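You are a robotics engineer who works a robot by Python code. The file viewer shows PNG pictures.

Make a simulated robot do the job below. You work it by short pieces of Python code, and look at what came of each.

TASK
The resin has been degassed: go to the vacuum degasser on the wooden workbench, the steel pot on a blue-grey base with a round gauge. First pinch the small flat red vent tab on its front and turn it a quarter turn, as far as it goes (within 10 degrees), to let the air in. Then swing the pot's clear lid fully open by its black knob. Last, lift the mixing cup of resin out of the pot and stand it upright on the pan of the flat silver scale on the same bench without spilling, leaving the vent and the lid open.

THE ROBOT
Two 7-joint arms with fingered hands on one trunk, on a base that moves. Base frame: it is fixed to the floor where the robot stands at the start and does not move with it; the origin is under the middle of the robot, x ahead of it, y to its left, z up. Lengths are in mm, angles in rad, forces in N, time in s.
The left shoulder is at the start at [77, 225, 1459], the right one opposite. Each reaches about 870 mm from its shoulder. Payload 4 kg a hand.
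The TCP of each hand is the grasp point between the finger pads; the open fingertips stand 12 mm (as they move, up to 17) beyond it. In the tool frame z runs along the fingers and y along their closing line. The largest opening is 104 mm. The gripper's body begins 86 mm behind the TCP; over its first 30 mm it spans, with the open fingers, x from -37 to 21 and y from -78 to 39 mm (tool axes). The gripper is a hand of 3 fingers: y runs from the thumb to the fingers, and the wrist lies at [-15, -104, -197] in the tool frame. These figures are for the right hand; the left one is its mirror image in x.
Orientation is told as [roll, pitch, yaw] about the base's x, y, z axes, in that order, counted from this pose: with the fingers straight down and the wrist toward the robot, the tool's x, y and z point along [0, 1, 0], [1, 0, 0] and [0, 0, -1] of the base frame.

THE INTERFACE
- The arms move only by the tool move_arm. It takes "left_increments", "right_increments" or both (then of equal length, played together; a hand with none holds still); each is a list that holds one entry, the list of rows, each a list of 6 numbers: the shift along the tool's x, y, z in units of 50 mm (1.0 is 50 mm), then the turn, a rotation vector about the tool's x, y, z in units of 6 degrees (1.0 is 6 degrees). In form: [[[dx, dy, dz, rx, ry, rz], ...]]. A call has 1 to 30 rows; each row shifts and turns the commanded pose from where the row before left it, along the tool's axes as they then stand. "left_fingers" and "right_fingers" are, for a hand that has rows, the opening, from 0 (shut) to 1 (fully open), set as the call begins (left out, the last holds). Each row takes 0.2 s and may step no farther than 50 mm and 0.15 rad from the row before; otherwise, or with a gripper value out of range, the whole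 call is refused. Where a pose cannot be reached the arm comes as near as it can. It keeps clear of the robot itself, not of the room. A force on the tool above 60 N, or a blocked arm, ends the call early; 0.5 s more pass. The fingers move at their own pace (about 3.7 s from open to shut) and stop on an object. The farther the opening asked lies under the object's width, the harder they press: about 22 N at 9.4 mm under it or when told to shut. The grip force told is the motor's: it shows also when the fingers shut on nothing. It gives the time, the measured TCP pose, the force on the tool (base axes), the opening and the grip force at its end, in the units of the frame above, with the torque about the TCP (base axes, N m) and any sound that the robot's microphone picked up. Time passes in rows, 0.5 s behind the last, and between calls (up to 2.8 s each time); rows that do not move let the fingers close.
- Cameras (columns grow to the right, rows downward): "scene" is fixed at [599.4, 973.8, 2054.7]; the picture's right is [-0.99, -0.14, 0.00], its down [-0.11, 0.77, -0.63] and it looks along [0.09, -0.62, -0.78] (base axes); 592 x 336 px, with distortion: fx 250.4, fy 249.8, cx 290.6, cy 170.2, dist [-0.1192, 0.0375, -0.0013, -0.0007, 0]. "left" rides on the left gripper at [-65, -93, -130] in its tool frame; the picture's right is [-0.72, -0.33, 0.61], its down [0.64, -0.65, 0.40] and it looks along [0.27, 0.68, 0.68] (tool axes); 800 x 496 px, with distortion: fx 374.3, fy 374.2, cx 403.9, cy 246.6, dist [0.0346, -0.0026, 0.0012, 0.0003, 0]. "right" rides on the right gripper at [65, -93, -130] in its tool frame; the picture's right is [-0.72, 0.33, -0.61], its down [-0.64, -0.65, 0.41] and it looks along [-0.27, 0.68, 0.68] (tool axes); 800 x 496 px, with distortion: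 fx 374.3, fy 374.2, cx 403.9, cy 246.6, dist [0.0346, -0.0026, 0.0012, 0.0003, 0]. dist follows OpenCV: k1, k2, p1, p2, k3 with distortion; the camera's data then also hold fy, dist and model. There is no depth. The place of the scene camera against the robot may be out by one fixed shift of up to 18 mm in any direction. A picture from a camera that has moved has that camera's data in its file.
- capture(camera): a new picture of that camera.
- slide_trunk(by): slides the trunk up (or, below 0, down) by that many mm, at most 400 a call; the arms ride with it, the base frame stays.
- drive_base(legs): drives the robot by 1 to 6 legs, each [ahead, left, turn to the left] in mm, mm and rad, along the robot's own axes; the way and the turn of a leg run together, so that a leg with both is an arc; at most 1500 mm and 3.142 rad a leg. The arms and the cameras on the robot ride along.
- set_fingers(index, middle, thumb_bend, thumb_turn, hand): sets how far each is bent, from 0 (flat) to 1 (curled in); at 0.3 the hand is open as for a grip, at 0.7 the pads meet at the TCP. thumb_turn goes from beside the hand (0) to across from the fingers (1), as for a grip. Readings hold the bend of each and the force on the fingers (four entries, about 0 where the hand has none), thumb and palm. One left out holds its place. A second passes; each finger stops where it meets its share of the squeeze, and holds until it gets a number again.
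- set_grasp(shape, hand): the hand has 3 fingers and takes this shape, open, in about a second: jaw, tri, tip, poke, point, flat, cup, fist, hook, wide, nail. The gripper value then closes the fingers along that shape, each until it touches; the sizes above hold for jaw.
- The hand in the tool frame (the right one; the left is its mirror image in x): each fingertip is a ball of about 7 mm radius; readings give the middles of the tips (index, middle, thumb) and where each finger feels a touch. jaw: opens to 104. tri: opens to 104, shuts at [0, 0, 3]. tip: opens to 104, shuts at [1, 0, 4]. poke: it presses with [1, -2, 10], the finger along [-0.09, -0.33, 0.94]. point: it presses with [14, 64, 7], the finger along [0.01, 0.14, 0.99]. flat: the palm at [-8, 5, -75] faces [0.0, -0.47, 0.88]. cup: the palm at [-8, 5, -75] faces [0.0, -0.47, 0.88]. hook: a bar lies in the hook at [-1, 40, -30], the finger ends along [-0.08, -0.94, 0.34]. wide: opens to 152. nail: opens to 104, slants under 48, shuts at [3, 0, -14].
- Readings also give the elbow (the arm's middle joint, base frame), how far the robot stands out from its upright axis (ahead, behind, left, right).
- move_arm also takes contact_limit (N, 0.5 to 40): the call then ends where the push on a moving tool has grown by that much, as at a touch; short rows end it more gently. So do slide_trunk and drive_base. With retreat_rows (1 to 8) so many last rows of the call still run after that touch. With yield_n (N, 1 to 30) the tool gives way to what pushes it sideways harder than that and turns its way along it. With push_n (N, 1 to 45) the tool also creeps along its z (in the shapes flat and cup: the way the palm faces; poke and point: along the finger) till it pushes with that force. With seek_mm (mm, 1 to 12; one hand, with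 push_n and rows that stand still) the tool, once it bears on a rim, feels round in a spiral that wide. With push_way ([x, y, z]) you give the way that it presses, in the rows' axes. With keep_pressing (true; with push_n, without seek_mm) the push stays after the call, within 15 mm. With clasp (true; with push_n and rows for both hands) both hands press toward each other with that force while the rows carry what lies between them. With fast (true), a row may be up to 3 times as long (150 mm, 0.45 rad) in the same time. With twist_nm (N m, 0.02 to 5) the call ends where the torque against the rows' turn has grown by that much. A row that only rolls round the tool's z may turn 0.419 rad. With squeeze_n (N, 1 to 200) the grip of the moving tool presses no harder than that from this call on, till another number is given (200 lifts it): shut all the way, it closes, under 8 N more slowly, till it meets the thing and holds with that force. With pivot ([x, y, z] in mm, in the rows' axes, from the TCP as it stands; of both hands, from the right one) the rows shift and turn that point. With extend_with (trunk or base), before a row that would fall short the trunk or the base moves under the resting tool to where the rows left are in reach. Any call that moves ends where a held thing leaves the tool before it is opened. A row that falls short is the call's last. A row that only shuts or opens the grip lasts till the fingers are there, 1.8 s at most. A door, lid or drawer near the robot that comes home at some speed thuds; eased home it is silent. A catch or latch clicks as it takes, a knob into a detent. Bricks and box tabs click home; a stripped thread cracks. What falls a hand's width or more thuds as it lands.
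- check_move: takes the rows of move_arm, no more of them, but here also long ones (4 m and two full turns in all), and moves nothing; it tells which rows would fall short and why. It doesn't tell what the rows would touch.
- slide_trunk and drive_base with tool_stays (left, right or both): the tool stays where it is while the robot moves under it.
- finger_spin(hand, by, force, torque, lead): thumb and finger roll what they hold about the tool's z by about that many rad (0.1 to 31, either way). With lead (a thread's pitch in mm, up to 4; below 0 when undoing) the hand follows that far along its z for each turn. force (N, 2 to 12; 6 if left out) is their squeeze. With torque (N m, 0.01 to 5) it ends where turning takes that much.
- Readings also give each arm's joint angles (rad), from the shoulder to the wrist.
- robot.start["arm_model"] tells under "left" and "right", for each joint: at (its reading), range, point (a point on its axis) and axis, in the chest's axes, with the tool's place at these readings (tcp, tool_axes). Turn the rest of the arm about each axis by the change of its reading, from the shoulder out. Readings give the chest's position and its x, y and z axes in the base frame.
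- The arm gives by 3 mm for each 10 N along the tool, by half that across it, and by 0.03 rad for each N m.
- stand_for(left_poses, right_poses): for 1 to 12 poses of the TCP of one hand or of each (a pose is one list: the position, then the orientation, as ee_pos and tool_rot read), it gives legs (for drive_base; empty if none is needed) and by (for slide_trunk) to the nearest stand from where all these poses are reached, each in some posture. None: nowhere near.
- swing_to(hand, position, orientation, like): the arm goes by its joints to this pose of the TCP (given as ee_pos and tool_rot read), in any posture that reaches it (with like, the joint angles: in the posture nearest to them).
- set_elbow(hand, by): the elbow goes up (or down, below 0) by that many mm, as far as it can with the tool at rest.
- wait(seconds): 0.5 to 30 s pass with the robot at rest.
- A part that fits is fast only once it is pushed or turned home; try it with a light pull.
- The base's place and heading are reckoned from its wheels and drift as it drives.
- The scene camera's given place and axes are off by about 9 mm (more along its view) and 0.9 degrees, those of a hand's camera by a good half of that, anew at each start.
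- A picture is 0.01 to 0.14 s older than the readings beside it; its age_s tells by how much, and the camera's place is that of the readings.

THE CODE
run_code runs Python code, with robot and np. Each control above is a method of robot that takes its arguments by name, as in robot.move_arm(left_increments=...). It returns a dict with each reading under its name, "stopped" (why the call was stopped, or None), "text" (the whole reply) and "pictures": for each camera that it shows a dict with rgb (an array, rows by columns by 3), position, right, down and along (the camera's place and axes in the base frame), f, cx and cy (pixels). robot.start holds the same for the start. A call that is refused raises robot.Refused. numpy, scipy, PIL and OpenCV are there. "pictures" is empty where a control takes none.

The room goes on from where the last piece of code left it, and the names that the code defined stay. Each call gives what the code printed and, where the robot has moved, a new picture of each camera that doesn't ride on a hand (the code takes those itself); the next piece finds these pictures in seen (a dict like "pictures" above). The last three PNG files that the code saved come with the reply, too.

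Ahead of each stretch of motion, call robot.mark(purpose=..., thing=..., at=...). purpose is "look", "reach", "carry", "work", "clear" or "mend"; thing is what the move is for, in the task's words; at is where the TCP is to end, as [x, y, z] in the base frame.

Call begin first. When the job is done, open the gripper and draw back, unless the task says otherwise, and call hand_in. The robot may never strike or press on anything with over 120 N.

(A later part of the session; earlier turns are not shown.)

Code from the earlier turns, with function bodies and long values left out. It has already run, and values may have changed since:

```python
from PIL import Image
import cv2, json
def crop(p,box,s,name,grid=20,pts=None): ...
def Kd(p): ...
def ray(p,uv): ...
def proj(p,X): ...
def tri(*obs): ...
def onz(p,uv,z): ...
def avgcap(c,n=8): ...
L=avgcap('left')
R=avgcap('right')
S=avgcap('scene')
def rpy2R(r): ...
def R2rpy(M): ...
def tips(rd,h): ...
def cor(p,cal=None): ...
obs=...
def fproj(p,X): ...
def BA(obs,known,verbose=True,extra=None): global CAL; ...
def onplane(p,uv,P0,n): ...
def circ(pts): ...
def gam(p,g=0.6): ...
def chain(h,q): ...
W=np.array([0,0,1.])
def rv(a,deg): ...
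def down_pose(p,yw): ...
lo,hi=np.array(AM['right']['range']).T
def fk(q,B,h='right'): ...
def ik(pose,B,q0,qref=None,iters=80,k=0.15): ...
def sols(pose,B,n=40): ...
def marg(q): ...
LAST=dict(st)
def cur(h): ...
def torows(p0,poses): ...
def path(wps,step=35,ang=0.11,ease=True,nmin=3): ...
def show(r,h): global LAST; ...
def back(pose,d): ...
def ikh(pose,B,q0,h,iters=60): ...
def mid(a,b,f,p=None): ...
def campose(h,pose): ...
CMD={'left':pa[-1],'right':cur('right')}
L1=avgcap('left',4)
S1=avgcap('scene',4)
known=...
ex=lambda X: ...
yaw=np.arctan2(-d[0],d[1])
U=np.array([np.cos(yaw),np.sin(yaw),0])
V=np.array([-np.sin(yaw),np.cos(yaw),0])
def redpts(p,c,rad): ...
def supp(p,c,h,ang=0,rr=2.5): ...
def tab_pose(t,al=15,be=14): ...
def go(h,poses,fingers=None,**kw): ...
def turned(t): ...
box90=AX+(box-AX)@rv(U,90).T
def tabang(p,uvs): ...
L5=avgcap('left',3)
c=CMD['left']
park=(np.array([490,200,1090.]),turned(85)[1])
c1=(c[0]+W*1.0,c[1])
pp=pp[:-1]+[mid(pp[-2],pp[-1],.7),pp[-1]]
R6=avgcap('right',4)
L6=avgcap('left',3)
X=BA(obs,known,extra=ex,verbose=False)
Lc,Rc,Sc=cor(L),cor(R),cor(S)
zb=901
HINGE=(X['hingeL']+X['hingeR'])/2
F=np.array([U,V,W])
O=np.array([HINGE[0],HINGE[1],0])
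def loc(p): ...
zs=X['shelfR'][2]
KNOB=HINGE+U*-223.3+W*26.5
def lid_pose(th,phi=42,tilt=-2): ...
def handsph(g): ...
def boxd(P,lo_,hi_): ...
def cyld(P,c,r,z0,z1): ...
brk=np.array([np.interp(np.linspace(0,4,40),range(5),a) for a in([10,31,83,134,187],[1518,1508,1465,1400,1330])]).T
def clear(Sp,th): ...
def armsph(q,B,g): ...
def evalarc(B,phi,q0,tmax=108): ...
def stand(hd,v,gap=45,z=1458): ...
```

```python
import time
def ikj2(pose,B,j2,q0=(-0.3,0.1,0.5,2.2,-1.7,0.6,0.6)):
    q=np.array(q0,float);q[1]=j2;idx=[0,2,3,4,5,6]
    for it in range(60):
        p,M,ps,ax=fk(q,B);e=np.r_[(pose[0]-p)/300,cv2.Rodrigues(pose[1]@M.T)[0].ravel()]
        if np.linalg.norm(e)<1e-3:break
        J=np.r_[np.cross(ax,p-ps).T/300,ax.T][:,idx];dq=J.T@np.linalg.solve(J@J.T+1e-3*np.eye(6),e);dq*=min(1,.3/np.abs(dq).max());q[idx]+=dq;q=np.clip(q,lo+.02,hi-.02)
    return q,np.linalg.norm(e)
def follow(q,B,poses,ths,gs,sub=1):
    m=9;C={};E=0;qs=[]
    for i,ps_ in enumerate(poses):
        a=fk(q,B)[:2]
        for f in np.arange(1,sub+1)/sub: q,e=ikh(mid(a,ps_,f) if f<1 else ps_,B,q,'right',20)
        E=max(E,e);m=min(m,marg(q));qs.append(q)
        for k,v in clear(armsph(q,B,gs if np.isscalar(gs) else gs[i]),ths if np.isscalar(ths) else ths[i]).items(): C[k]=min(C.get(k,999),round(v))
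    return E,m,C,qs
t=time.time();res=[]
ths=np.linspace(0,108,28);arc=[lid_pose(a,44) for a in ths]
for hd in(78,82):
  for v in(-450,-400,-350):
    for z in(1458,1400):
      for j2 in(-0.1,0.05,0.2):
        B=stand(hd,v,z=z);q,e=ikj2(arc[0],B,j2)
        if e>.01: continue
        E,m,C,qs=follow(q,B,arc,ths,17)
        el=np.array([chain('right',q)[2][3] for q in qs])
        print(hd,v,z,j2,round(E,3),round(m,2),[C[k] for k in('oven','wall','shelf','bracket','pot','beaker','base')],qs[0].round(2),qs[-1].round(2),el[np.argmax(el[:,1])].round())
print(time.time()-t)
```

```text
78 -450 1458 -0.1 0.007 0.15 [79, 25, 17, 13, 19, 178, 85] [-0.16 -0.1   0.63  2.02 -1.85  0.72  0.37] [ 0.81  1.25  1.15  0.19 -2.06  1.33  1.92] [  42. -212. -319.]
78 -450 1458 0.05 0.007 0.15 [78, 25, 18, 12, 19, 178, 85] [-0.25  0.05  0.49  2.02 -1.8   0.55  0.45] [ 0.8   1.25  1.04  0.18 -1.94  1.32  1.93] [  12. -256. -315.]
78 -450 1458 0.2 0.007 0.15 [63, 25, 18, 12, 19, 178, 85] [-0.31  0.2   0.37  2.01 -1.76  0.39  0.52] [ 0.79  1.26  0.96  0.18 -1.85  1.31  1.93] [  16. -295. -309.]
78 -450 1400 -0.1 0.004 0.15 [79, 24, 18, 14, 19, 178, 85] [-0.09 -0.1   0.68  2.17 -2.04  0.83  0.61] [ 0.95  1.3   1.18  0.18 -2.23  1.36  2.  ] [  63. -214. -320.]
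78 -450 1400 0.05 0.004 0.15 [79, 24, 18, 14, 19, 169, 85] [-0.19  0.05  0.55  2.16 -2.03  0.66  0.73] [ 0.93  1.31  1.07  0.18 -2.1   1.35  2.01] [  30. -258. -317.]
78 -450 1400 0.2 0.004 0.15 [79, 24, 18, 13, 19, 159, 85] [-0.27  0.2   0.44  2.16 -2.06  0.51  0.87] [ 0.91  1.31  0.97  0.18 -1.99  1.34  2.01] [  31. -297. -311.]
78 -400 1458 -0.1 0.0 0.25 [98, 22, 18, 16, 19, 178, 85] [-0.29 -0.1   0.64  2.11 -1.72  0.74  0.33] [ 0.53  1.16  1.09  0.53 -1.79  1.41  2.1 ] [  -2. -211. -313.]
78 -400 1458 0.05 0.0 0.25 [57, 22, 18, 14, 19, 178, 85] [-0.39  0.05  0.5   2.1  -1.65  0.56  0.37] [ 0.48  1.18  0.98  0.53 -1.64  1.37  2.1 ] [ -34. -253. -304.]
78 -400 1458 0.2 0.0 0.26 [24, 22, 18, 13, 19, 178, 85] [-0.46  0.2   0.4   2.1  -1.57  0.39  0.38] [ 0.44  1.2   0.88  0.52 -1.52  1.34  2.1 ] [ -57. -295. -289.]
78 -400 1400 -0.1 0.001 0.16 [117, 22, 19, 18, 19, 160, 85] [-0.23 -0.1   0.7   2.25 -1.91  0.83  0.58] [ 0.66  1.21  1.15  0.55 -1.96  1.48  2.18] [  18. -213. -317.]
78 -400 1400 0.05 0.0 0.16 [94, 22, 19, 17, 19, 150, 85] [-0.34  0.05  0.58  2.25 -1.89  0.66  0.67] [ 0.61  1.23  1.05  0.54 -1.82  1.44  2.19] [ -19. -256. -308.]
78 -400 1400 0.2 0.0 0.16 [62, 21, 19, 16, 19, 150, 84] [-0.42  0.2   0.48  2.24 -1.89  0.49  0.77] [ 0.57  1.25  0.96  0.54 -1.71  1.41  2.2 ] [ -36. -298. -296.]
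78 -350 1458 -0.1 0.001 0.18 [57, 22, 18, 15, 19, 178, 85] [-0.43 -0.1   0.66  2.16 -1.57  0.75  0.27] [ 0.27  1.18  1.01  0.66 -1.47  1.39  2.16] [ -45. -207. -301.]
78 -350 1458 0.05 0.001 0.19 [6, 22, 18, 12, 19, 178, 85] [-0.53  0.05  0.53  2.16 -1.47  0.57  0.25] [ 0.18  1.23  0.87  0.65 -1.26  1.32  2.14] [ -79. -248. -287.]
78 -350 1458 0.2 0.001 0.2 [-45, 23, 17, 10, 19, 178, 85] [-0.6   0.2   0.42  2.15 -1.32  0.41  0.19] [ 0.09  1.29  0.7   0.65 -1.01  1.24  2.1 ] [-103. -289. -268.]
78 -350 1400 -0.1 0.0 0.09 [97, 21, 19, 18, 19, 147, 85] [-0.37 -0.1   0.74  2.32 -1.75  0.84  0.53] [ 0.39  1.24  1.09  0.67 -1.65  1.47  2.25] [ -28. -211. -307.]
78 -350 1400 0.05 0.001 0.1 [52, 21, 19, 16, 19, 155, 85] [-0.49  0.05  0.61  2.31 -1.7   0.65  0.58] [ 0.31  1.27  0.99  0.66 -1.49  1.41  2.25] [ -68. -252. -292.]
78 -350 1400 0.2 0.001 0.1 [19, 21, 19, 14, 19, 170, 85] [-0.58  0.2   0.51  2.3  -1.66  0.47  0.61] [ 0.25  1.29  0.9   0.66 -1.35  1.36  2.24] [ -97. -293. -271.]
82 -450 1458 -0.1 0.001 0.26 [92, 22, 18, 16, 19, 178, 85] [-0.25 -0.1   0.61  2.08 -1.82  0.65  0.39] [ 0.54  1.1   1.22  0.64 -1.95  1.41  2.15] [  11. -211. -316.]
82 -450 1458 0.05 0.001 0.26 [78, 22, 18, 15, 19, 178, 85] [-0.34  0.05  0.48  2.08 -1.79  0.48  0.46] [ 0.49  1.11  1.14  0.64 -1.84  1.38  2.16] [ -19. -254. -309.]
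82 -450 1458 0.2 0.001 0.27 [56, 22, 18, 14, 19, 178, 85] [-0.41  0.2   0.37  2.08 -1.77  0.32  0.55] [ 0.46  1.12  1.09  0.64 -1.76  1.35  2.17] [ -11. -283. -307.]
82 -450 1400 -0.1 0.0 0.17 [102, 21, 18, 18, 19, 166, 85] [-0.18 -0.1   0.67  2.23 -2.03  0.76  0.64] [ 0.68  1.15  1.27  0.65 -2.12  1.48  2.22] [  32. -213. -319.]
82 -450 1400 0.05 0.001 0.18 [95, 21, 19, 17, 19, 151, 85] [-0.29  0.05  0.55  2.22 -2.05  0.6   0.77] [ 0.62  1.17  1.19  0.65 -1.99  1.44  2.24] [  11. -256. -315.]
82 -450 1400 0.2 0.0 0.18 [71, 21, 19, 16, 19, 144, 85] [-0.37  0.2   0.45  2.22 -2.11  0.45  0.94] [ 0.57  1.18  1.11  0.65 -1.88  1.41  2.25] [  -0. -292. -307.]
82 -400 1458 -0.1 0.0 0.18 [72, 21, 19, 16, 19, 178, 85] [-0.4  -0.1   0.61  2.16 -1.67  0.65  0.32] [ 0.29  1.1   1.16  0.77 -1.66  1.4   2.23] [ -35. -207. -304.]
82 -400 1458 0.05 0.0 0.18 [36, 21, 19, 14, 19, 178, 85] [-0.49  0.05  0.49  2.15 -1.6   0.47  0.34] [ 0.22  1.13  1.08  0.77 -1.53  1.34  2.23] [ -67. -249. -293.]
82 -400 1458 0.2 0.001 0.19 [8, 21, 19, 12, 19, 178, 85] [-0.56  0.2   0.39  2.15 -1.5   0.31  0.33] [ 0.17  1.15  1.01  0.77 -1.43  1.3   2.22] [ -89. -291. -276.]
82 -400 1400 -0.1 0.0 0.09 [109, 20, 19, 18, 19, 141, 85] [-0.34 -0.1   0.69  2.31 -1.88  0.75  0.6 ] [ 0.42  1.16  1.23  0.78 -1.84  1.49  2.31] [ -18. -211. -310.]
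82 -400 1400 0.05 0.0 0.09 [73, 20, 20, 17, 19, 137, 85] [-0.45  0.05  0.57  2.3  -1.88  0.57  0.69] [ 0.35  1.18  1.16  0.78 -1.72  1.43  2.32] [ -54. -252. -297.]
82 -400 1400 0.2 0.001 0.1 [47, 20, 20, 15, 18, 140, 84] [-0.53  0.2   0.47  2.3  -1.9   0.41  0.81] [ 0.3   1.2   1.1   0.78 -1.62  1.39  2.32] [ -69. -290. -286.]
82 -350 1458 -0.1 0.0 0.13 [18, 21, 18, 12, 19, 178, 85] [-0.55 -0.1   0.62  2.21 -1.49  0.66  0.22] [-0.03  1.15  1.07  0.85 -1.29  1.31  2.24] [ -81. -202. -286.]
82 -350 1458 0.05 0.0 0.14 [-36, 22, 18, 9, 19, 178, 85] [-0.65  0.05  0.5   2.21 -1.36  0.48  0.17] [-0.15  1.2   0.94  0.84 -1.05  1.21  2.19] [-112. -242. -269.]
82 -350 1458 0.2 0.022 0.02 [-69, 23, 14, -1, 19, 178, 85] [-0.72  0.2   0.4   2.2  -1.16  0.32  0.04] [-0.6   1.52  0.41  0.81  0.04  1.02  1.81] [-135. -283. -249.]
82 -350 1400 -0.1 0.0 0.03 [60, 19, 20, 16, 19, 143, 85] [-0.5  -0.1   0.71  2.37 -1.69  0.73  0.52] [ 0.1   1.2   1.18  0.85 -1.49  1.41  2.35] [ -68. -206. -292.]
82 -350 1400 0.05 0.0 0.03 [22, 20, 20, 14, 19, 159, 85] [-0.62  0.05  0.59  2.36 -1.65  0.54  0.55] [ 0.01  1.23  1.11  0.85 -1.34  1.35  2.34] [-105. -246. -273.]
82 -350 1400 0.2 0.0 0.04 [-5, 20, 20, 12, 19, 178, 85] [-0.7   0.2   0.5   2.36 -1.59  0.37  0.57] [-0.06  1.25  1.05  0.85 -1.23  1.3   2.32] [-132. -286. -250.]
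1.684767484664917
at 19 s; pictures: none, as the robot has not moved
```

```python
print(circ([onz(cor(L6),u,0) for u in[(80,28),(87,55),(84,68),(75,78)]]+[onz(Sc,u,0) for u in[(362,198),(350,187),(354,194.5),(372,196)]]))
BIN=np.array([19,-532.]);BINR=124
def legpose(P,leg,f):
    a=leg[2]*f;d=np.array(leg[:2])*f
    A=np.eye(2) if abs(a)<1e-6 else np.array([[np.sin(a),-(1-np.cos(a))],[1-np.cos(a),np.sin(a)]])/a
    c,s=np.cos(P[2]),np.sin(P[2]);return np.r_[np.array(P[:2])+np.array([[c,-s],[s,c]])@A@d,P[2]+a]
def legto(P,Q):
    a=Q[2]-P[2];A=np.eye(2) if abs(a)<1e-6 else np.array([[np.sin(a),-(1-np.cos(a))],[1-np.cos(a),np.sin(a)]])/a
    c,s=np.cos(P[2]),np.sin(P[2]);return [float(v) for v in np.r_[np.linalg.solve(np.array([[c,-s],[s,c]])@A,np.array(Q[:2])-P[:2]),a]]
def baseclear(P):
    c,s=np.cos(P[2]),np.sin(P[2]);Rb=np.array([[c,-s],[s,c]]);b=Rb.T@(BIN-P[:2])
    d=np.linalg.norm(np.maximum(np.abs(b)-[306,235],0))-BINR
    cs=P[:2]+np.array([[306,-235],[306,235],[-306,-235]])@Rb.T
    return d,-410-((cs-O[:2])@U[:2]).max()
B=stand(79,-385,z=1400);print(B)
Pf=np.array([B[0],B[1],np.radians(B[2])]);Ps=np.array(LAST['robot x, y, heading']);print(baseclear(Pf))
best=[]
for x in range(60,220,15):
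  for y in range(-60,140,15):
    for h in range(40,85,5):
        Pm=np.array([x,y,np.radians(h)]);l1,l2=legto(Ps,Pm),legto(Pm,Pf)
        cl=min(min(baseclear(legpose(P_,l,f))) for P_,l in((Ps,l1),(Pm,l2)) for f in np.linspace(0,1,15))
        if cl>=min(min(baseclear(Pf)),45)-.5: best.append((np.hypot(*l1[:2])+np.hypot(*l2[:2]),x,y,h,round(cl),np.round(l1,2),np.round(l2,2)))
best.sort(key=lambda a:a[0]);[print(b) for b in best[:6]]
q0,e=ikj2(lid_pose(0,44),B,0.05)
k0=lid_pose(0,44)
pre=(k0[0]-k0[1][:,2]*45-V*30+W*70,k0[1])
qp,e=ikh(pre,B,q0,'right');print(qp.round(2),e,marg(qp))
qs_=np.array(LAST['right_joint angles'])
for f in np.linspace(0,1,13):
    q=qs_*(1-f)+qp*f;p,M,ps,ax=fk(q,B);C=clear(armsph(q,B,50),0);k=min(C,key=C.get)
    print(round(f,2),loc(p),loc(ps[3]),k,round(C[k]))
```

```text
(array([  17.8, -531.2]), np.float64(124.6), np.float64(4.2))
(np.float64(212.28159208488466), np.float64(-79.28029191520397), 79, 1400)
(np.float64(51.28183834902296), np.float64(49.96964779375065))
(np.float64(255.83202008452702), 60, 30, 55, 47, array([67.01, -1.26,  0.97]), array([ -41.39, -184.22,    0.42]))
(np.float64(256.0159780578461), 60, 30, 50, 47, array([66.54,  1.65,  0.88]), array([ -33.43, -186.48,    0.51]))
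(np.float64(258.05965061780705), 75, 30, 55, 46, array([80.87, -8.43,  0.97]), array([ -47.3 , -170.31,    0.42]))
(np.float64(258.10597471030906), 75, 30, 50, 50, array([80.61, -4.86,  0.88]), array([ -39.96, -172.79,    0.51]))
(np.float64(261.10808204343425), 90, 30, 50, 49, array([ 94.67, -11.36,   0.88]), array([ -46.49, -159.11,    0.51]))
(np.float64(261.19146933751335), 90, 30, 45, 46, array([94.49, -7.18,  0.79]), array([ -39.66, -161.63,    0.59]))
[-0.61  0.07  0.65  2.49 -1.85  0.65  0.89] 0.16078000417622645 0.020000000000000018
0.0 [-676.3  -20.1 1550.7] [-362.4 -177.9 1682.2] oven 222
0.08 [-720.4  -11.8 1501. ] [-363.1 -120.9 1637.8] oven 226
0.17 [-759.8  -16.1 1466.4] [-360.5  -75.4 1577.8] oven 226
0.25 [-789.9  -24.2 1451.8] [-356.1  -45.8 1505.6] oven 225
0.33 [-804.9  -25.5 1456. ] [-351.5  -35.5 1425.8] knob 197
0.42 [-798.9  -12.5 1471. ] [-348.6  -46.2 1343.7] knob 127
0.5 [-767.6   16.5 1484.5] [-349.2  -78.  1265.1] lid 81
0.58 [-709.4   55.3 1483.3] [-354.9 -129.3 1195.8] lid 73
0.67 [-627.1   90.7 1458.4] [-366.9 -196.8 1141. ] base 77
0.75 [-527.7  106.5 1408.7] [-386.  -275.7 1104.8] base 96
0.83 [-421.5   88.3 1341.9] [-412.7 -360.1 1090.2] knob 89
0.92 [-320.7   29.1 1273.4] [-446.4 -443.3 1098.1] lid 55
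1.0 [-236.2  -68.3 1221.4] [-486.3 -518.6 1127.9] knob 36
at 19 s; pictures: none, as the robot has not moved
```

```python
pre=(k0[0]-U*25+V*15+W*60,k0[1])
for z in(1457,1425,1400):
  for j2 in(-0.1,0,0.1):
    B=stand(78,-388,z=z);q,e=ikj2(arc[0],B,j2);qp,e=ikh(pre,B,q,'right')
    E,m,C,qs=follow(q,B,arc,ths,17)
    print(z,j2,round(e,3),qp.round(2),round(E,3),round(m,2),[C[k] for k in('oven','wall','shelf','bracket')],qs[-1].round(2),[round(ikh(lid_pose(a,44),B,qs[-1],'right')[1],3) for a in(112,116)])
print(B,baseclear(np.array([B[0],B[1],np.radians(B[2])])))
CUP=O+U*-135+V*-.8+W*1082;SCALE=O+U*-262+V*400+W*985
for z in(1457,1410):
  for yw in(20,50,80,110,140):
    B=stand(78,-388,z=z);q,e=ikj2(arc[0],B,0);E,m,C,qs=follow(q,B,arc,ths,17)
    w=down_pose(O+U*-135+V*-230+W*1260,yw)
    pp=path([arc[-1],(O+U*20+V*-130+W*1370,arc[-1][1]),w],step=20,ang=.08)
    E,m,C,qs=follow(qs[-1],B,pp,105,50);o=[z,yw,round(E,2),round(m,2),qs[-1].round(2)]
    B2=stand(78,-158,z=z)
    up=down_pose(CUP+W*178,yw)
    pp=path([up,down_pose(CUP,yw)],20)+path([down_pose(CUP,yw),up],20)+path([up,down_pose(SCALE+W*200,yw),down_pose(SCALE,yw)],20)
    E,m,C,qs=follow(qs[-1],B2,pp,105,38);print(*o,'|',round(E,2),round(m,2),qs[-1].round(2),{k:v for k,v in C.items() if v<40})
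```

```text
1457 -0.1 0.001 [-0.3  -0.09  0.58  2.31 -1.97  0.74  0.65] 0.001 0.23 [90, 23, 18, 16] [ 0.47  1.16  1.07  0.57 -1.72  1.42  2.12] [np.float64(0.025), np.float64(0.105)]
1457 0 0.0 [-0.37  0.03  0.5   2.3  -1.98  0.61  0.73] 0.001 0.23 [61, 23, 18, 15] [ 0.43  1.18  1.    0.57 -1.62  1.38  2.13] [np.float64(0.025), np.float64(0.109)]
1457 0.1 0.0 [-0.43  0.15  0.43  2.3  -2.01  0.5   0.83] 0.001 0.23 [35, 23, 18, 14] [ 0.4   1.19  0.93  0.57 -1.52  1.35  2.13] [np.float64(0.025), np.float64(0.111)]
1425 -0.1 0.001 [-0.24 -0.09  0.63  2.38 -2.07  0.83  0.77] 0.001 0.18 [111, 22, 18, 17] [ 0.54  1.19  1.11  0.59 -1.82  1.45  2.17] [np.float64(0.016), np.float64(0.115)]
1425 0 0.001 [-0.31  0.02  0.55  2.37 -2.08  0.72  0.86] 0.001 0.18 [83, 22, 19, 16] [ 0.5   1.2   1.04  0.59 -1.72  1.42  2.18] [np.float64(0.016), np.float64(0.109)]
1425 0.1 0.0 [-0.37  0.12  0.49  2.37 -2.11  0.61  0.96] 0.001 0.18 [60, 22, 19, 15] [ 0.47  1.21  0.98  0.59 -1.64  1.4   2.18] [np.float64(0.016), np.float64(0.104)]
1400 -0.1 0.001 [-0.18 -0.08  0.67  2.43 -2.13  0.9   0.86] 0.001 0.14 [122, 22, 19, 18] [ 0.6   1.21  1.14  0.58 -1.9   1.48  2.2 ] [np.float64(0.016), np.float64(0.112)]
1400 0 0.001 [-0.26  0.02  0.6   2.42 -2.14  0.8   0.95] 0.001 0.14 [98, 21, 19, 17] [ 0.56  1.23  1.07  0.58 -1.79  1.45  2.21] [np.float64(0.016), np.float64(0.096)]
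1400 0.1 0.0 [-0.31  0.11  0.54  2.42 -2.17  0.71  1.04] 0.001 0.14 [74, 21, 19, 16] [ 0.52  1.24  1.01  0.58 -1.71  1.43  2.22] [np.float64(0.016), np.float64(0.1)]
(np.float64(207.2469398724828), np.float64(-81.87786776170577), 78, 1400) (np.float64(49.42462324622926), np.float64(49.95929046954194))
1457 20 0.29 0.02 [ 0.08  0.35  1.22  2.44 -2.84  1.99  2.98] | 1.4 0.02 [ 0.91 -0.38  1.45  1.81 -2.84  0.93  2.98] {'pot': 27}
1457 50 0.02 0.02 [-0.18  0.48  1.27  2.3  -2.31  1.99  2.98] | 0.59 0.02 [ 0.34  0.01  0.5   1.46 -2.84  1.06  2.98] {'pot': 37}
1457 80 0.0 0.26 [-0.48  0.67  1.21  2.1  -1.79  1.75  2.71] | 0.01 0.02 [ 0.31  0.31  0.28  1.28 -2.73  1.05  2.8 ] {'pot': 20}
1457 110 0.0 0.08 [-0.41  0.78  1.17  1.89 -1.58  1.93  2.27] | 0.0 0.08 [ 0.4   0.59  0.    1.05 -2.1   1.05  2.27] {'shelf': 32, 'pot': 15}
1457 140 0.0 0.02 [-0.48  0.97  1.01  1.71 -1.35  1.99  1.84] | 0.0 0.02 [ 0.67  0.66 -0.22  0.58 -1.73  1.24  1.58] {'shelf': 18, 'pot': 37, 'lid': 11}
1410 20 0.5 0.02 [ 0.15  0.54  1.21  2.45 -2.84  1.99  2.98] | 1.4 0.02 [ 0.69 -0.38  1.06  1.94 -2.84  1.09  2.98] {'pot': 8}
1410 50 0.18 0.02 [-0.17  0.63  1.31  2.29 -2.22  1.99  2.98] | 0.59 0.02 [ 0.34  0.04  0.46  1.58 -2.84  1.2   2.98] {'pot': -6}
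1410 80 0.0 0.02 [-0.3   0.73  1.31  2.09 -1.82  1.99  2.76] | 0.06 0.02 [ 0.33  0.31  0.32  1.41 -2.75  1.19  2.83] {'pot': -13}
1410 110 0.0 0.02 [-0.39  0.87  1.23  1.88 -1.51  1.99  2.36] | 0.0 0.02 [ 0.39  0.71 -0.1   1.19 -2.02  1.08  2.42] {'shelf': 32, 'pot': -12}
1410 140 0.0 0.02 [-0.54  1.08  1.08  1.69 -1.23  1.99  1.91] | 0.0 0.02 [ 0.63  0.8  -0.38  0.82 -1.57  1.24  1.75] {'shelf': 18, 'pot': 31, 'lid': 10}
at 19 s; pictures: none, as the robot has not moved
```

```python
B=stand(80,-392,z=1457);Pf=np.array([B[0],B[1],np.radians(80)]);Pm=np.array([80,30,np.radians(53)])
legs=[legto(Ps,Pm),legto(Pm,Pf)]
print(B,legs,baseclear(Pf),min(min(baseclear(legpose(P_,l,f))) for P_,l in((Ps,legs[0]),(Pm,legs[1])) for f in np.linspace(0,1,25)))
robot.mark(purpose="reach",thing="black knob of the clear lid",at=[float(v) for v in k0[0]])
r=robot.drive_base(legs=legs);show(r,'right')
R7=avgcap('right',4);L7=avgcap('left',4);S7=avgcap('scene',4);rd7=dict(LAST)
allp=[X[k] for k in X]
def vis(p,pts): 
    p=cor(p);return [q for q in pts if (q-p['position'])@p['along']>0.45*np.linalg.norm(q-p['position'])]
crop(cor(R7),(0,0,800,496),2,'a.png',50,pts=vis(R7,allp))
crop(cor(L7),(0,0,800,496),2,'b.png',50,pts=vis(L7,allp))
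crop(cor(S7),(200,0,520,300),4,'c.png',20,pts=list(tips(rd7,'left'))+list(tips(rd7,'right')))
```

```text
(np.float64(216.58234762107662), np.float64(-86.65609418071284), 80, 1457) [[85.42170065476137, -9.293527567882657, 0.9310245035569946], [-53.00766974346578, -173.37043383366745, 0.47123889803846897]] (np.float64(42.887945811126485), np.float64(49.97849131509929)) 42.887945811126485
stopped: stopped in leg 1: the robot was blocked (base on something outside, behind, 0.04 m up); the commanded pose is now the measured one t 26.9
  right_ee_pos: [364.3, 221.1, 1604.8]
  right_tool_rot: [-0.003, 0.003, 0.616]
  right_contact_force: [-0.7, -1.0, 1.0]
  right_torque: [-0.02, 0.01, -0.02]
  right_finger_gap: 103.6
  right_gripper_force: 0.1
  right_shape: jaw
  right_bend: [0.3, 0.3, 0.3, 0.97]
  right_finger forces: [0.1, 0.1, 0.0, 0.0, 0.0, 0.1]
  right_fingertips: [[6.8, 58.4, 3.2], [-10.5, 58.6, 4.6], [0.5, -59.1, 1.2]]
  right_joint angles: [2.416, 1.023, -1.276, 1.948, -1.216, 1.669, -1.651]
  right_elbow: [449.2, -123.6, 1739.4]
  trunk travel left (down, up): [-872.0, 68.0]
  robot x, y, heading: [55.9, 8.6, 0.616]
  stands out: [507.0, 346.0, 513.0, 396.0]
  chest position: [56.4, 13.7, 1455.8]
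  chest axes: [[0.8172, 0.5764, -0.0023], [-0.5764, 0.8172, -0.0012], [0.0012, 0.0023, 1.0]]
  stops so far: 1
  stopped in leg 1: the robot was blocked (base on something outside, behind, 0.04 m up); the commanded pose is now the measured one
at 27 s; pictures: scene, a.png, b.png, c.png
```

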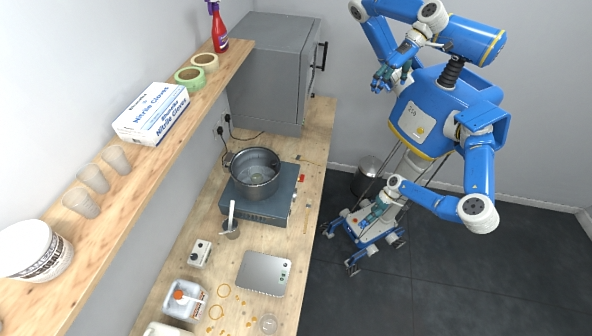

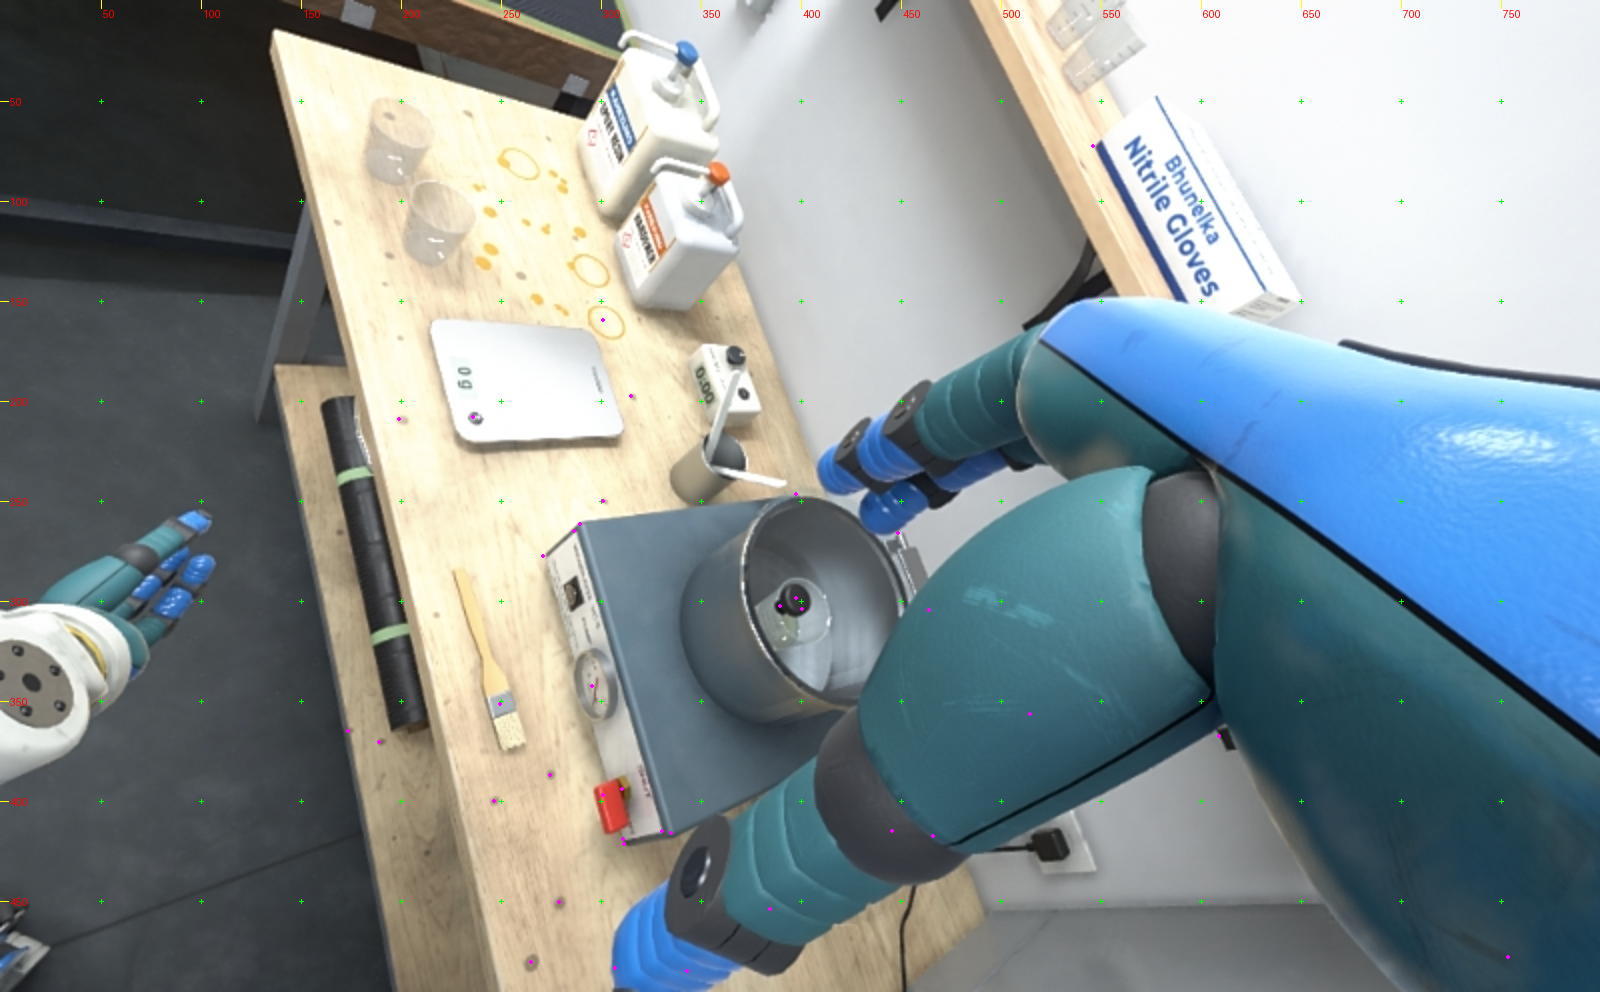

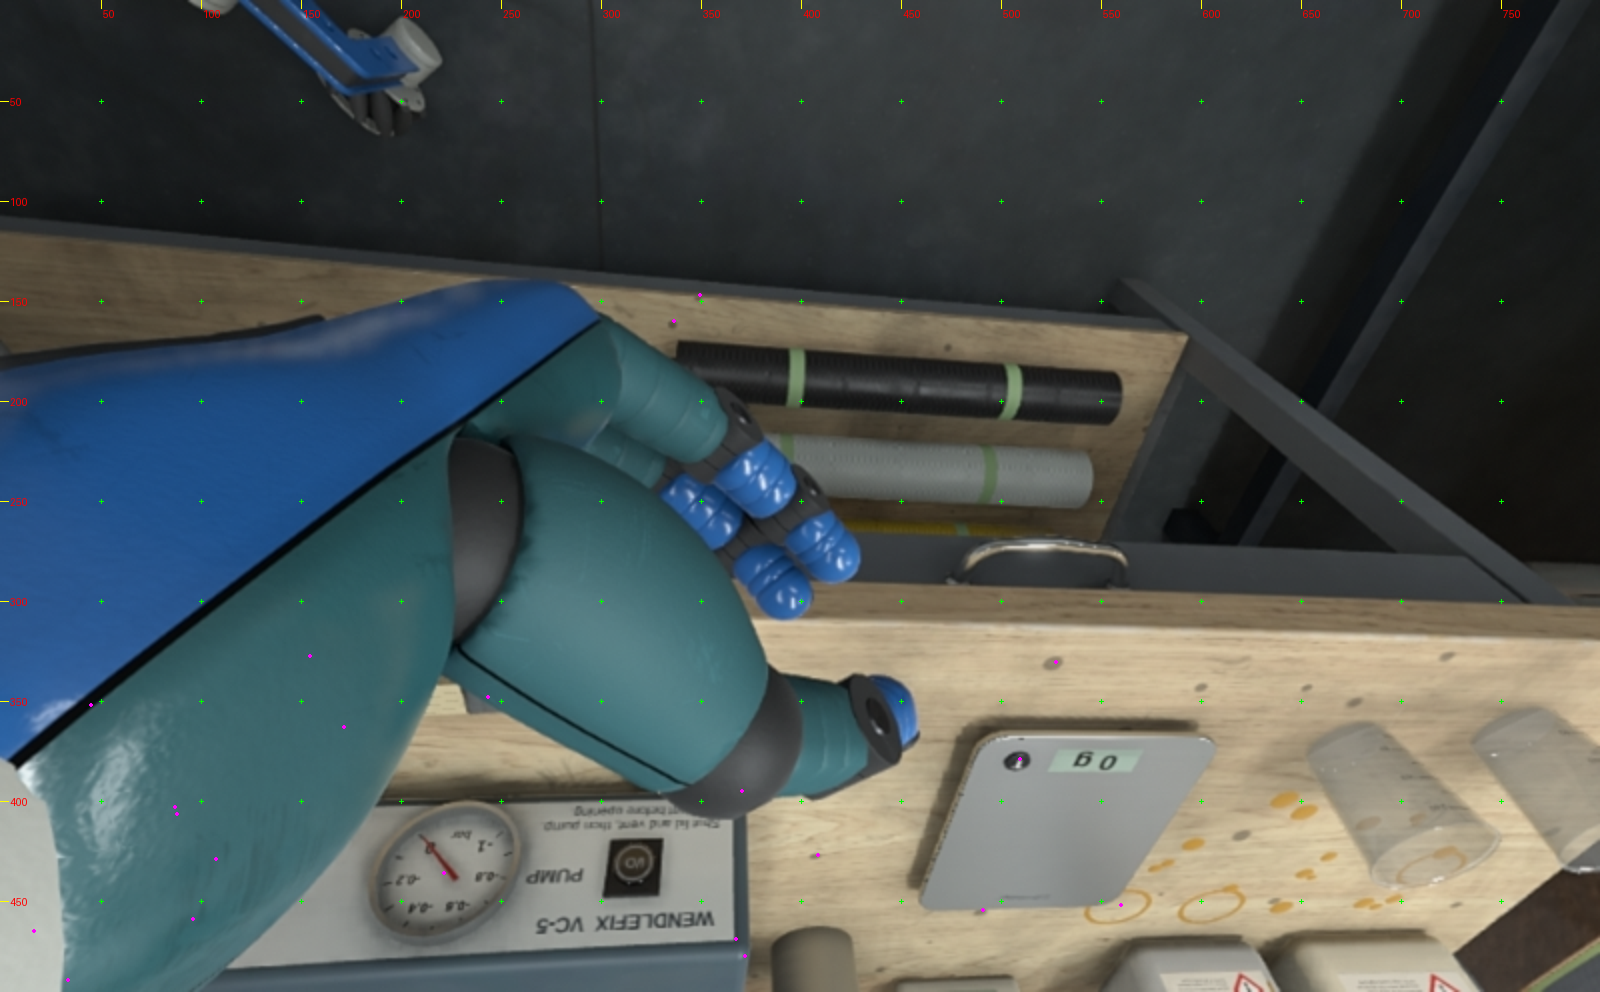

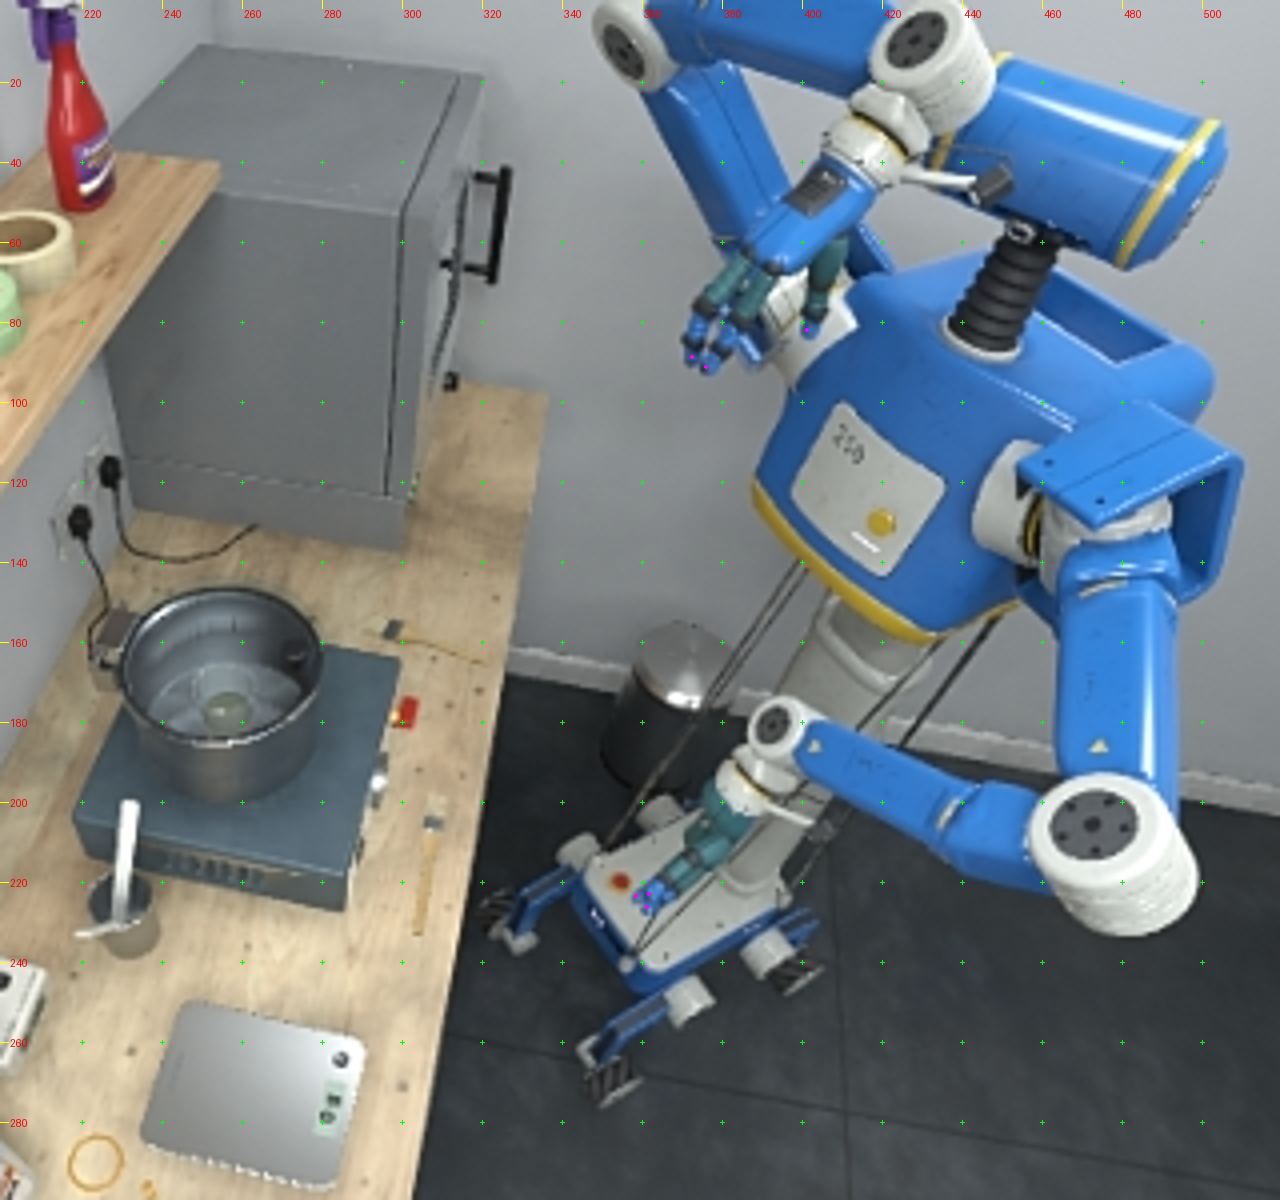

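```python
a=[]
for p in(S,S1,S7):
    crop(gam(p,.5),(335,145,405,225),8,'t.png',10);a.append(np.array(Image.open('t.png')))
Image.fromarray(np.hstack(a)).save('a.png')
crop(gam(L6,.45),(0,0,240,130),6,'b.png',20)
for z in(20,40,60): print(z,[onz(cor(L6),u,z) for u in[(55,0),(72,25),(86,15),(78,0)]])
Pn=np.array(LAST['robot x, y, heading']);c,s=np.cos(Pn[2]),np.sin(Pn[2]);print(Pn[:2]+np.array([[-306,-232],[-306,-170]])@np.array([[c,-s],[s,c]]).T,baseclear(Pn))
crop(gam(R,.45),(0,380,300,496),5,'c.png',20)
print('rail',[loc(onz(cor(L7),u,z)) for u in[(0,108),(500,152)] for z in(190,215)],[loc(onz(cor(L7),u,232)) for u in[(0,116),(500,159)]])
```

```text
20 [array([  22.1, -400.5,   20. ]), array([  71.5, -418.4,   20. ]), array([  76.4, -371. ,   20. ]), array([  49.1, -357. ,   20. ])]
40 [array([  28.1, -389.5,   40. ]), array([  76.6, -407.1,   40. ]), array([  81.4, -360.5,   40. ]), array([  54.6, -346.8,   40. ])]
60 [array([  34. , -378.5,   60. ]), array([  81.8, -395.9,   60. ]), array([  86.5, -350.1,   60. ]), array([  60.1, -336.5,   60. ])]
[[ -59.81219886 -357.55664276]
 [ -95.6342493  -306.95248579]] (np.float64(64.47639999607219), np.float64(94.77274044045816))
rail [array([-401.5, -694.5,  190. ]), array([-410.5, -674.3,  215. ]), array([-404.3,  549.8,  190. ]), array([-413.2,  539.3,  215. ])] [array([-398. , -668.6,  232. ]), array([-399.2,  537.9,  232. ])]
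at 27 s; pictures: a.png, b.png, c.png
```

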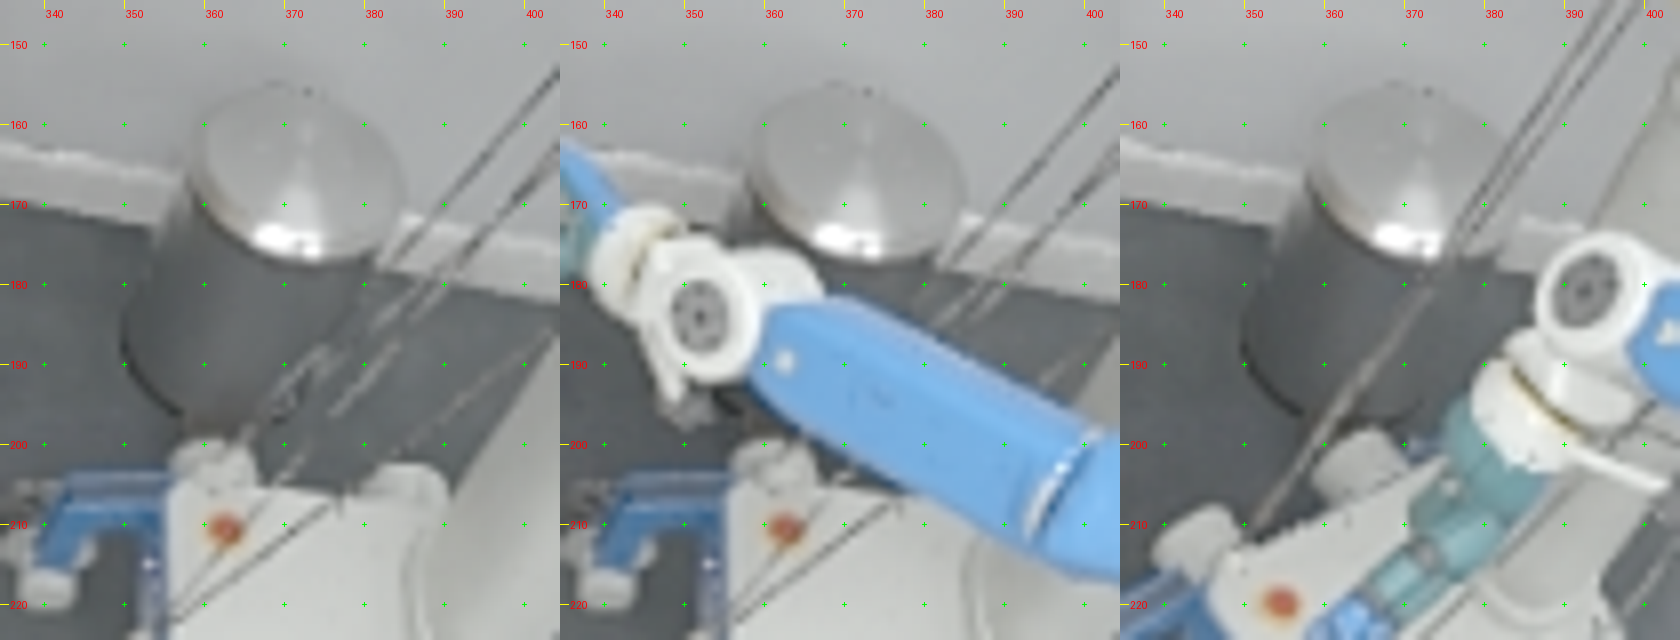

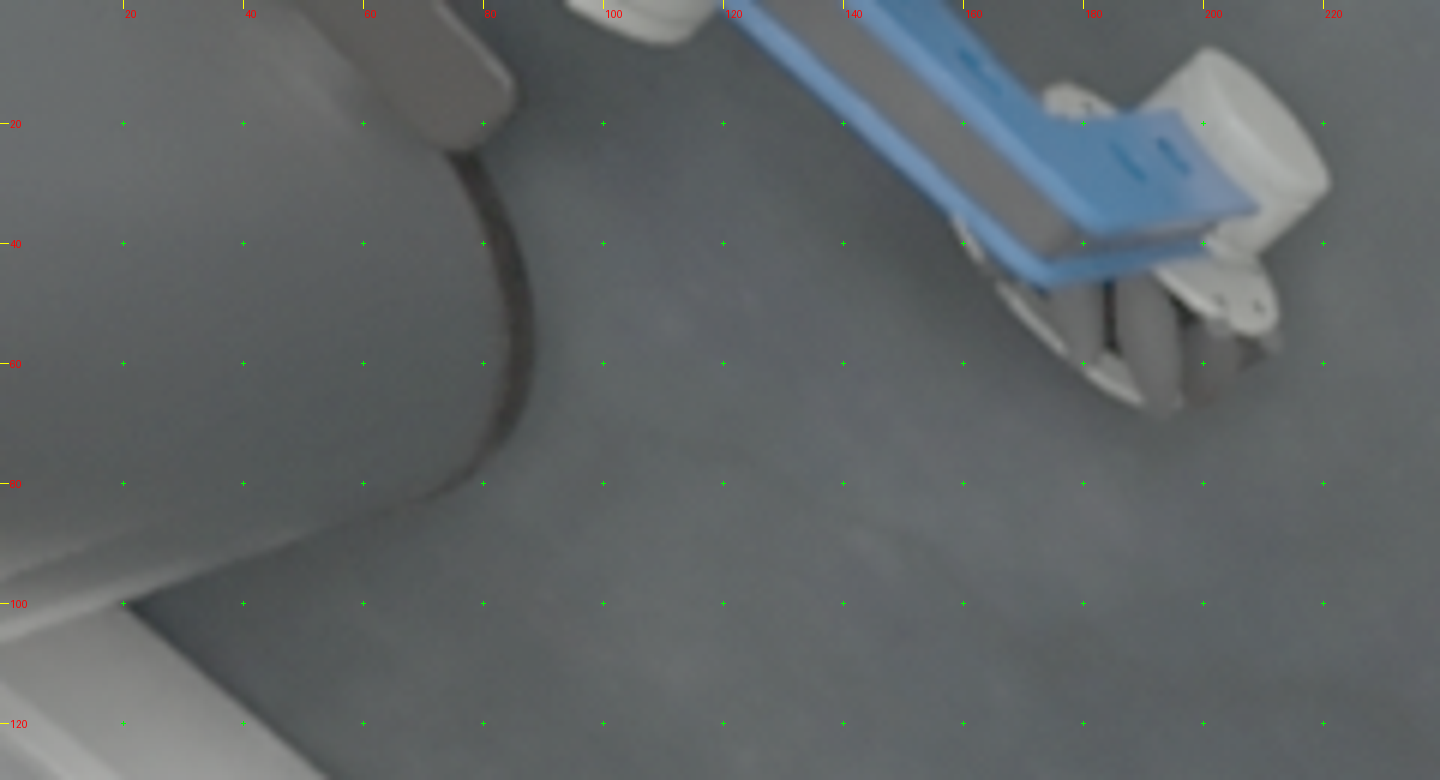

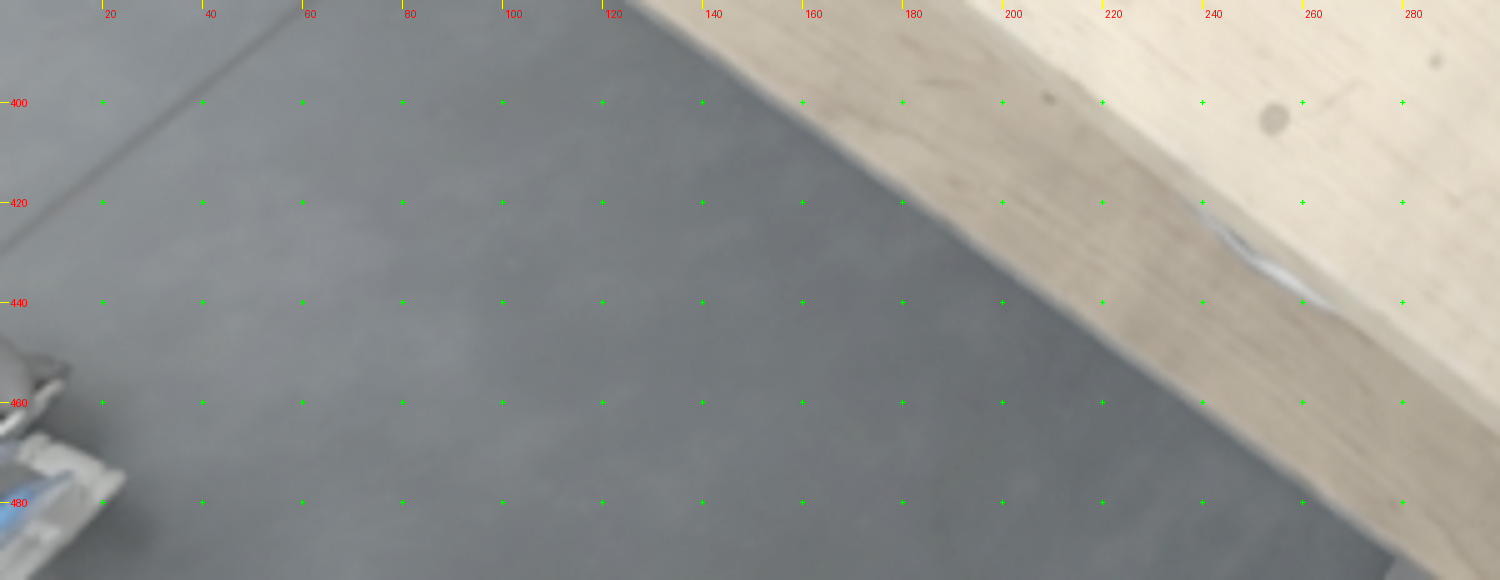

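```python
PED=np.array([[x,-338-0.08*(x+20)] for x in np.linspace(-22,86,10)])
def baseclear(P):
    c,s=np.cos(P[2]),np.sin(P[2]);Rb=np.array([[c,-s],[s,c]]);b=Rb.T@(BIN-P[:2])
    d=np.linalg.norm(np.maximum(np.abs(b)-[306,240],0))-BINR
    dp=np.linalg.norm(np.maximum(np.abs((PED-P[:2])@Rb)-[306,240],0),axis=1).min()
    cs=P[:2]+np.array([[306,-240],[306,240],[-306,-240]])@Rb.T
    return round(min(d,dp)),round(-410-((cs-O[:2])@U[:2]).max())
print('wheels now',[(np.array([[c,s],[-s,c]])@(onz(cor(S7),u,55)[:2]-Pn[:2])).round() for u in[(350,275.5),(360,269.5),(396,247.5),(405.5,241)]],baseclear(Pn))
for hd in(76,78,80):
  for v in(-345,-330):
    for z in(1457,1420):
      for j2 in(-0.2,-0.1):
        B=stand(hd,v,gap=42,z=z);q,e=ikj2(arc[0],B,j2);qp,e=ikh(pre,B,q,'right')
        E,m,C,qs=follow(q,B,arc,ths,17);el=np.array([chain('right',q)[2][3] for q in qs])
        print(hd,v,z,j2,baseclear(np.array([B[0],B[1],np.radians(hd)])),round(e,3),qp.round(2),round(E,3),round(m,2),[C[k] for k in('oven','wall','shelf','bracket')],qs[-1][3].round(2),round(ikh(lid_pose(112,44),B,qs[-1],'right')[1],3),el[0].round())
```

```text
wheels now [array([288., 237.]), array([190., 236.]), array([-195.,  235.]), array([-311.,  231.])] (0, 92)
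76 -345 1457 -0.2 (21, 42) 0.001 [-0.29 -0.2   0.71  2.35 -1.87  0.91  0.53] 0.001 0.2 [108, 23, 18, 17] 0.59 0.02 [  -5. -181. -310.]
76 -345 1457 -0.1 (21, 42) 0.0 [-0.39 -0.08  0.6   2.34 -1.84  0.76  0.59] 0.001 0.2 [70, 23, 18, 16] 0.59 0.019 [ -35. -209. -305.]
76 -345 1420 -0.2 (21, 42) 0.001 [-0.22 -0.19  0.76  2.43 -1.96  0.99  0.68] 0.001 0.13 [131, 22, 19, 18] 0.6 0.012 [   7. -183. -312.]
76 -345 1420 -0.1 (21, 42) 0.001 [-0.32 -0.07  0.66  2.43 -1.95  0.85  0.75] 0.001 0.14 [94, 22, 19, 17] 0.6 0.012 [ -25. -210. -308.]
76 -330 1457 -0.2 (36, 42) 0.001 [-0.34 -0.2   0.72  2.37 -1.82  0.91  0.52] 0.001 0.18 [96, 23, 18, 17] 0.61 0.01 [ -17. -181. -307.]
76 -330 1457 -0.1 (36, 42) 0.0 [-0.44 -0.07  0.61  2.36 -1.79  0.75  0.57] 0.001 0.19 [57, 23, 18, 15] 0.61 0.01 [ -47. -207. -300.]
76 -330 1420 -0.2 (36, 42) 0.001 [-0.27 -0.18  0.78  2.45 -1.91  0.98  0.67] 0.001 0.12 [119, 22, 19, 18] 0.63 0.006 [  -6. -183. -310.]
76 -330 1420 -0.1 (36, 42) 0.0 [-0.37 -0.06  0.67  2.45 -1.9   0.84  0.73] 0.001 0.12 [81, 22, 19, 17] 0.63 0.006 [ -38. -209. -304.]
78 -345 1457 -0.2 (21, 42) 0.001 [-0.36 -0.19  0.69  2.38 -1.84  0.85  0.54] 0.0 0.17 [89, 22, 18, 17] 0.7 0.0 [ -23. -180. -305.]
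78 -345 1457 -0.1 (21, 42) 0.0 [-0.46 -0.07  0.58  2.37 -1.83  0.7   0.59] 0.0 0.17 [51, 22, 18, 15] 0.7 0.0 [ -52. -206. -299.]
78 -345 1420 -0.2 (21, 42) 0.001 [-0.29 -0.18  0.75  2.46 -1.94  0.94  0.69] 0.0 0.1 [112, 21, 19, 18] 0.72 0.0 [ -13. -181. -308.]
78 -345 1420 -0.1 (21, 42) 0.0 [-0.39 -0.06  0.65  2.46 -1.94  0.8   0.76] 0.0 0.11 [77, 21, 19, 17] 0.71 0.0 [ -44. -208. -302.]
78 -330 1457 -0.2 (36, 42) 0.001 [-0.41 -0.19  0.7   2.39 -1.79  0.85  0.52] 0.0 0.15 [75, 22, 18, 16] 0.72 0.0 [ -36. -179. -301.]
78 -330 1457 -0.1 (36, 42) 0.0 [-0.51 -0.06  0.59  2.39 -1.76  0.69  0.56] 0.0 0.16 [36, 22, 18, 14] 0.72 0.0 [ -65. -205. -293.]
78 -330 1420 -0.2 (36, 42) 0.001 [-0.34 -0.18  0.76  2.48 -1.89  0.93  0.68] 0.0 0.09 [98, 21, 19, 18] 0.73 0.0 [ -25. -181. -304.]
78 -330 1420 -0.1 (36, 42) 0.0 [-0.44 -0.06  0.66  2.47 -1.88  0.78  0.74] 0.0 0.09 [61, 21, 19, 16] 0.73 0.0 [ -57. -207. -297.]
80 -345 1457 -0.2 (20, 42) 0.0 [-0.43 -0.19  0.67  2.4  -1.82  0.8   0.54] 0.0 0.14 [68, 21, 18, 16] 0.8 0.001 [ -42. -177. -299.]
80 -345 1457 -0.1 (20, 42) 0.0 [-0.52 -0.05  0.56  2.39 -1.81  0.64  0.6 ] 0.0 0.14 [32, 21, 18, 14] 0.8 0.001 [ -70. -204. -291.]
80 -345 1420 -0.2 (20, 42) 0.0 [-0.36 -0.17  0.73  2.49 -1.93  0.88  0.7 ] 0.0 0.07 [92, 20, 19, 18] 0.81 0.001 [ -32. -179. -302.]
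80 -345 1420 -0.1 (20, 42) 0.0 [-0.46 -0.06  0.64  2.48 -1.93  0.74  0.77] 0.0 0.08 [58, 20, 19, 16] 0.81 0.001 [ -63. -206. -294.]
80 -330 1457 -0.2 (35, 42) 0.0 [-0.48 -0.18  0.67  2.42 -1.76  0.79  0.51] 0.0 0.12 [53, 21, 18, 15] 0.81 0.001 [ -54. -176. -294.]
80 -330 1457 -0.1 (35, 42) 0.0 [-0.58 -0.05  0.56  2.41 -1.74  0.62  0.56] 0.0 0.13 [14, 21, 18, 12] 0.81 0.001 [ -83. -202. -285.]
80 -330 1420 -0.2 (35, 42) 0.022 [-0.42 -0.16  0.73  2.49 -1.87  0.86  0.69] 0.0 0.06 [76, 20, 19, 17] 0.82 0.001 [ -46. -178. -298.]
80 -330 1420 -0.1 (35, 42) 0.012 [-0.52 -0.04  0.64  2.49 -1.86  0.71  0.75] 0.0 0.07 [41, 20, 19, 15] 0.82 0.001 [ -77. -204. -288.]
at 27 s; pictures: none, as the robot has not moved
```

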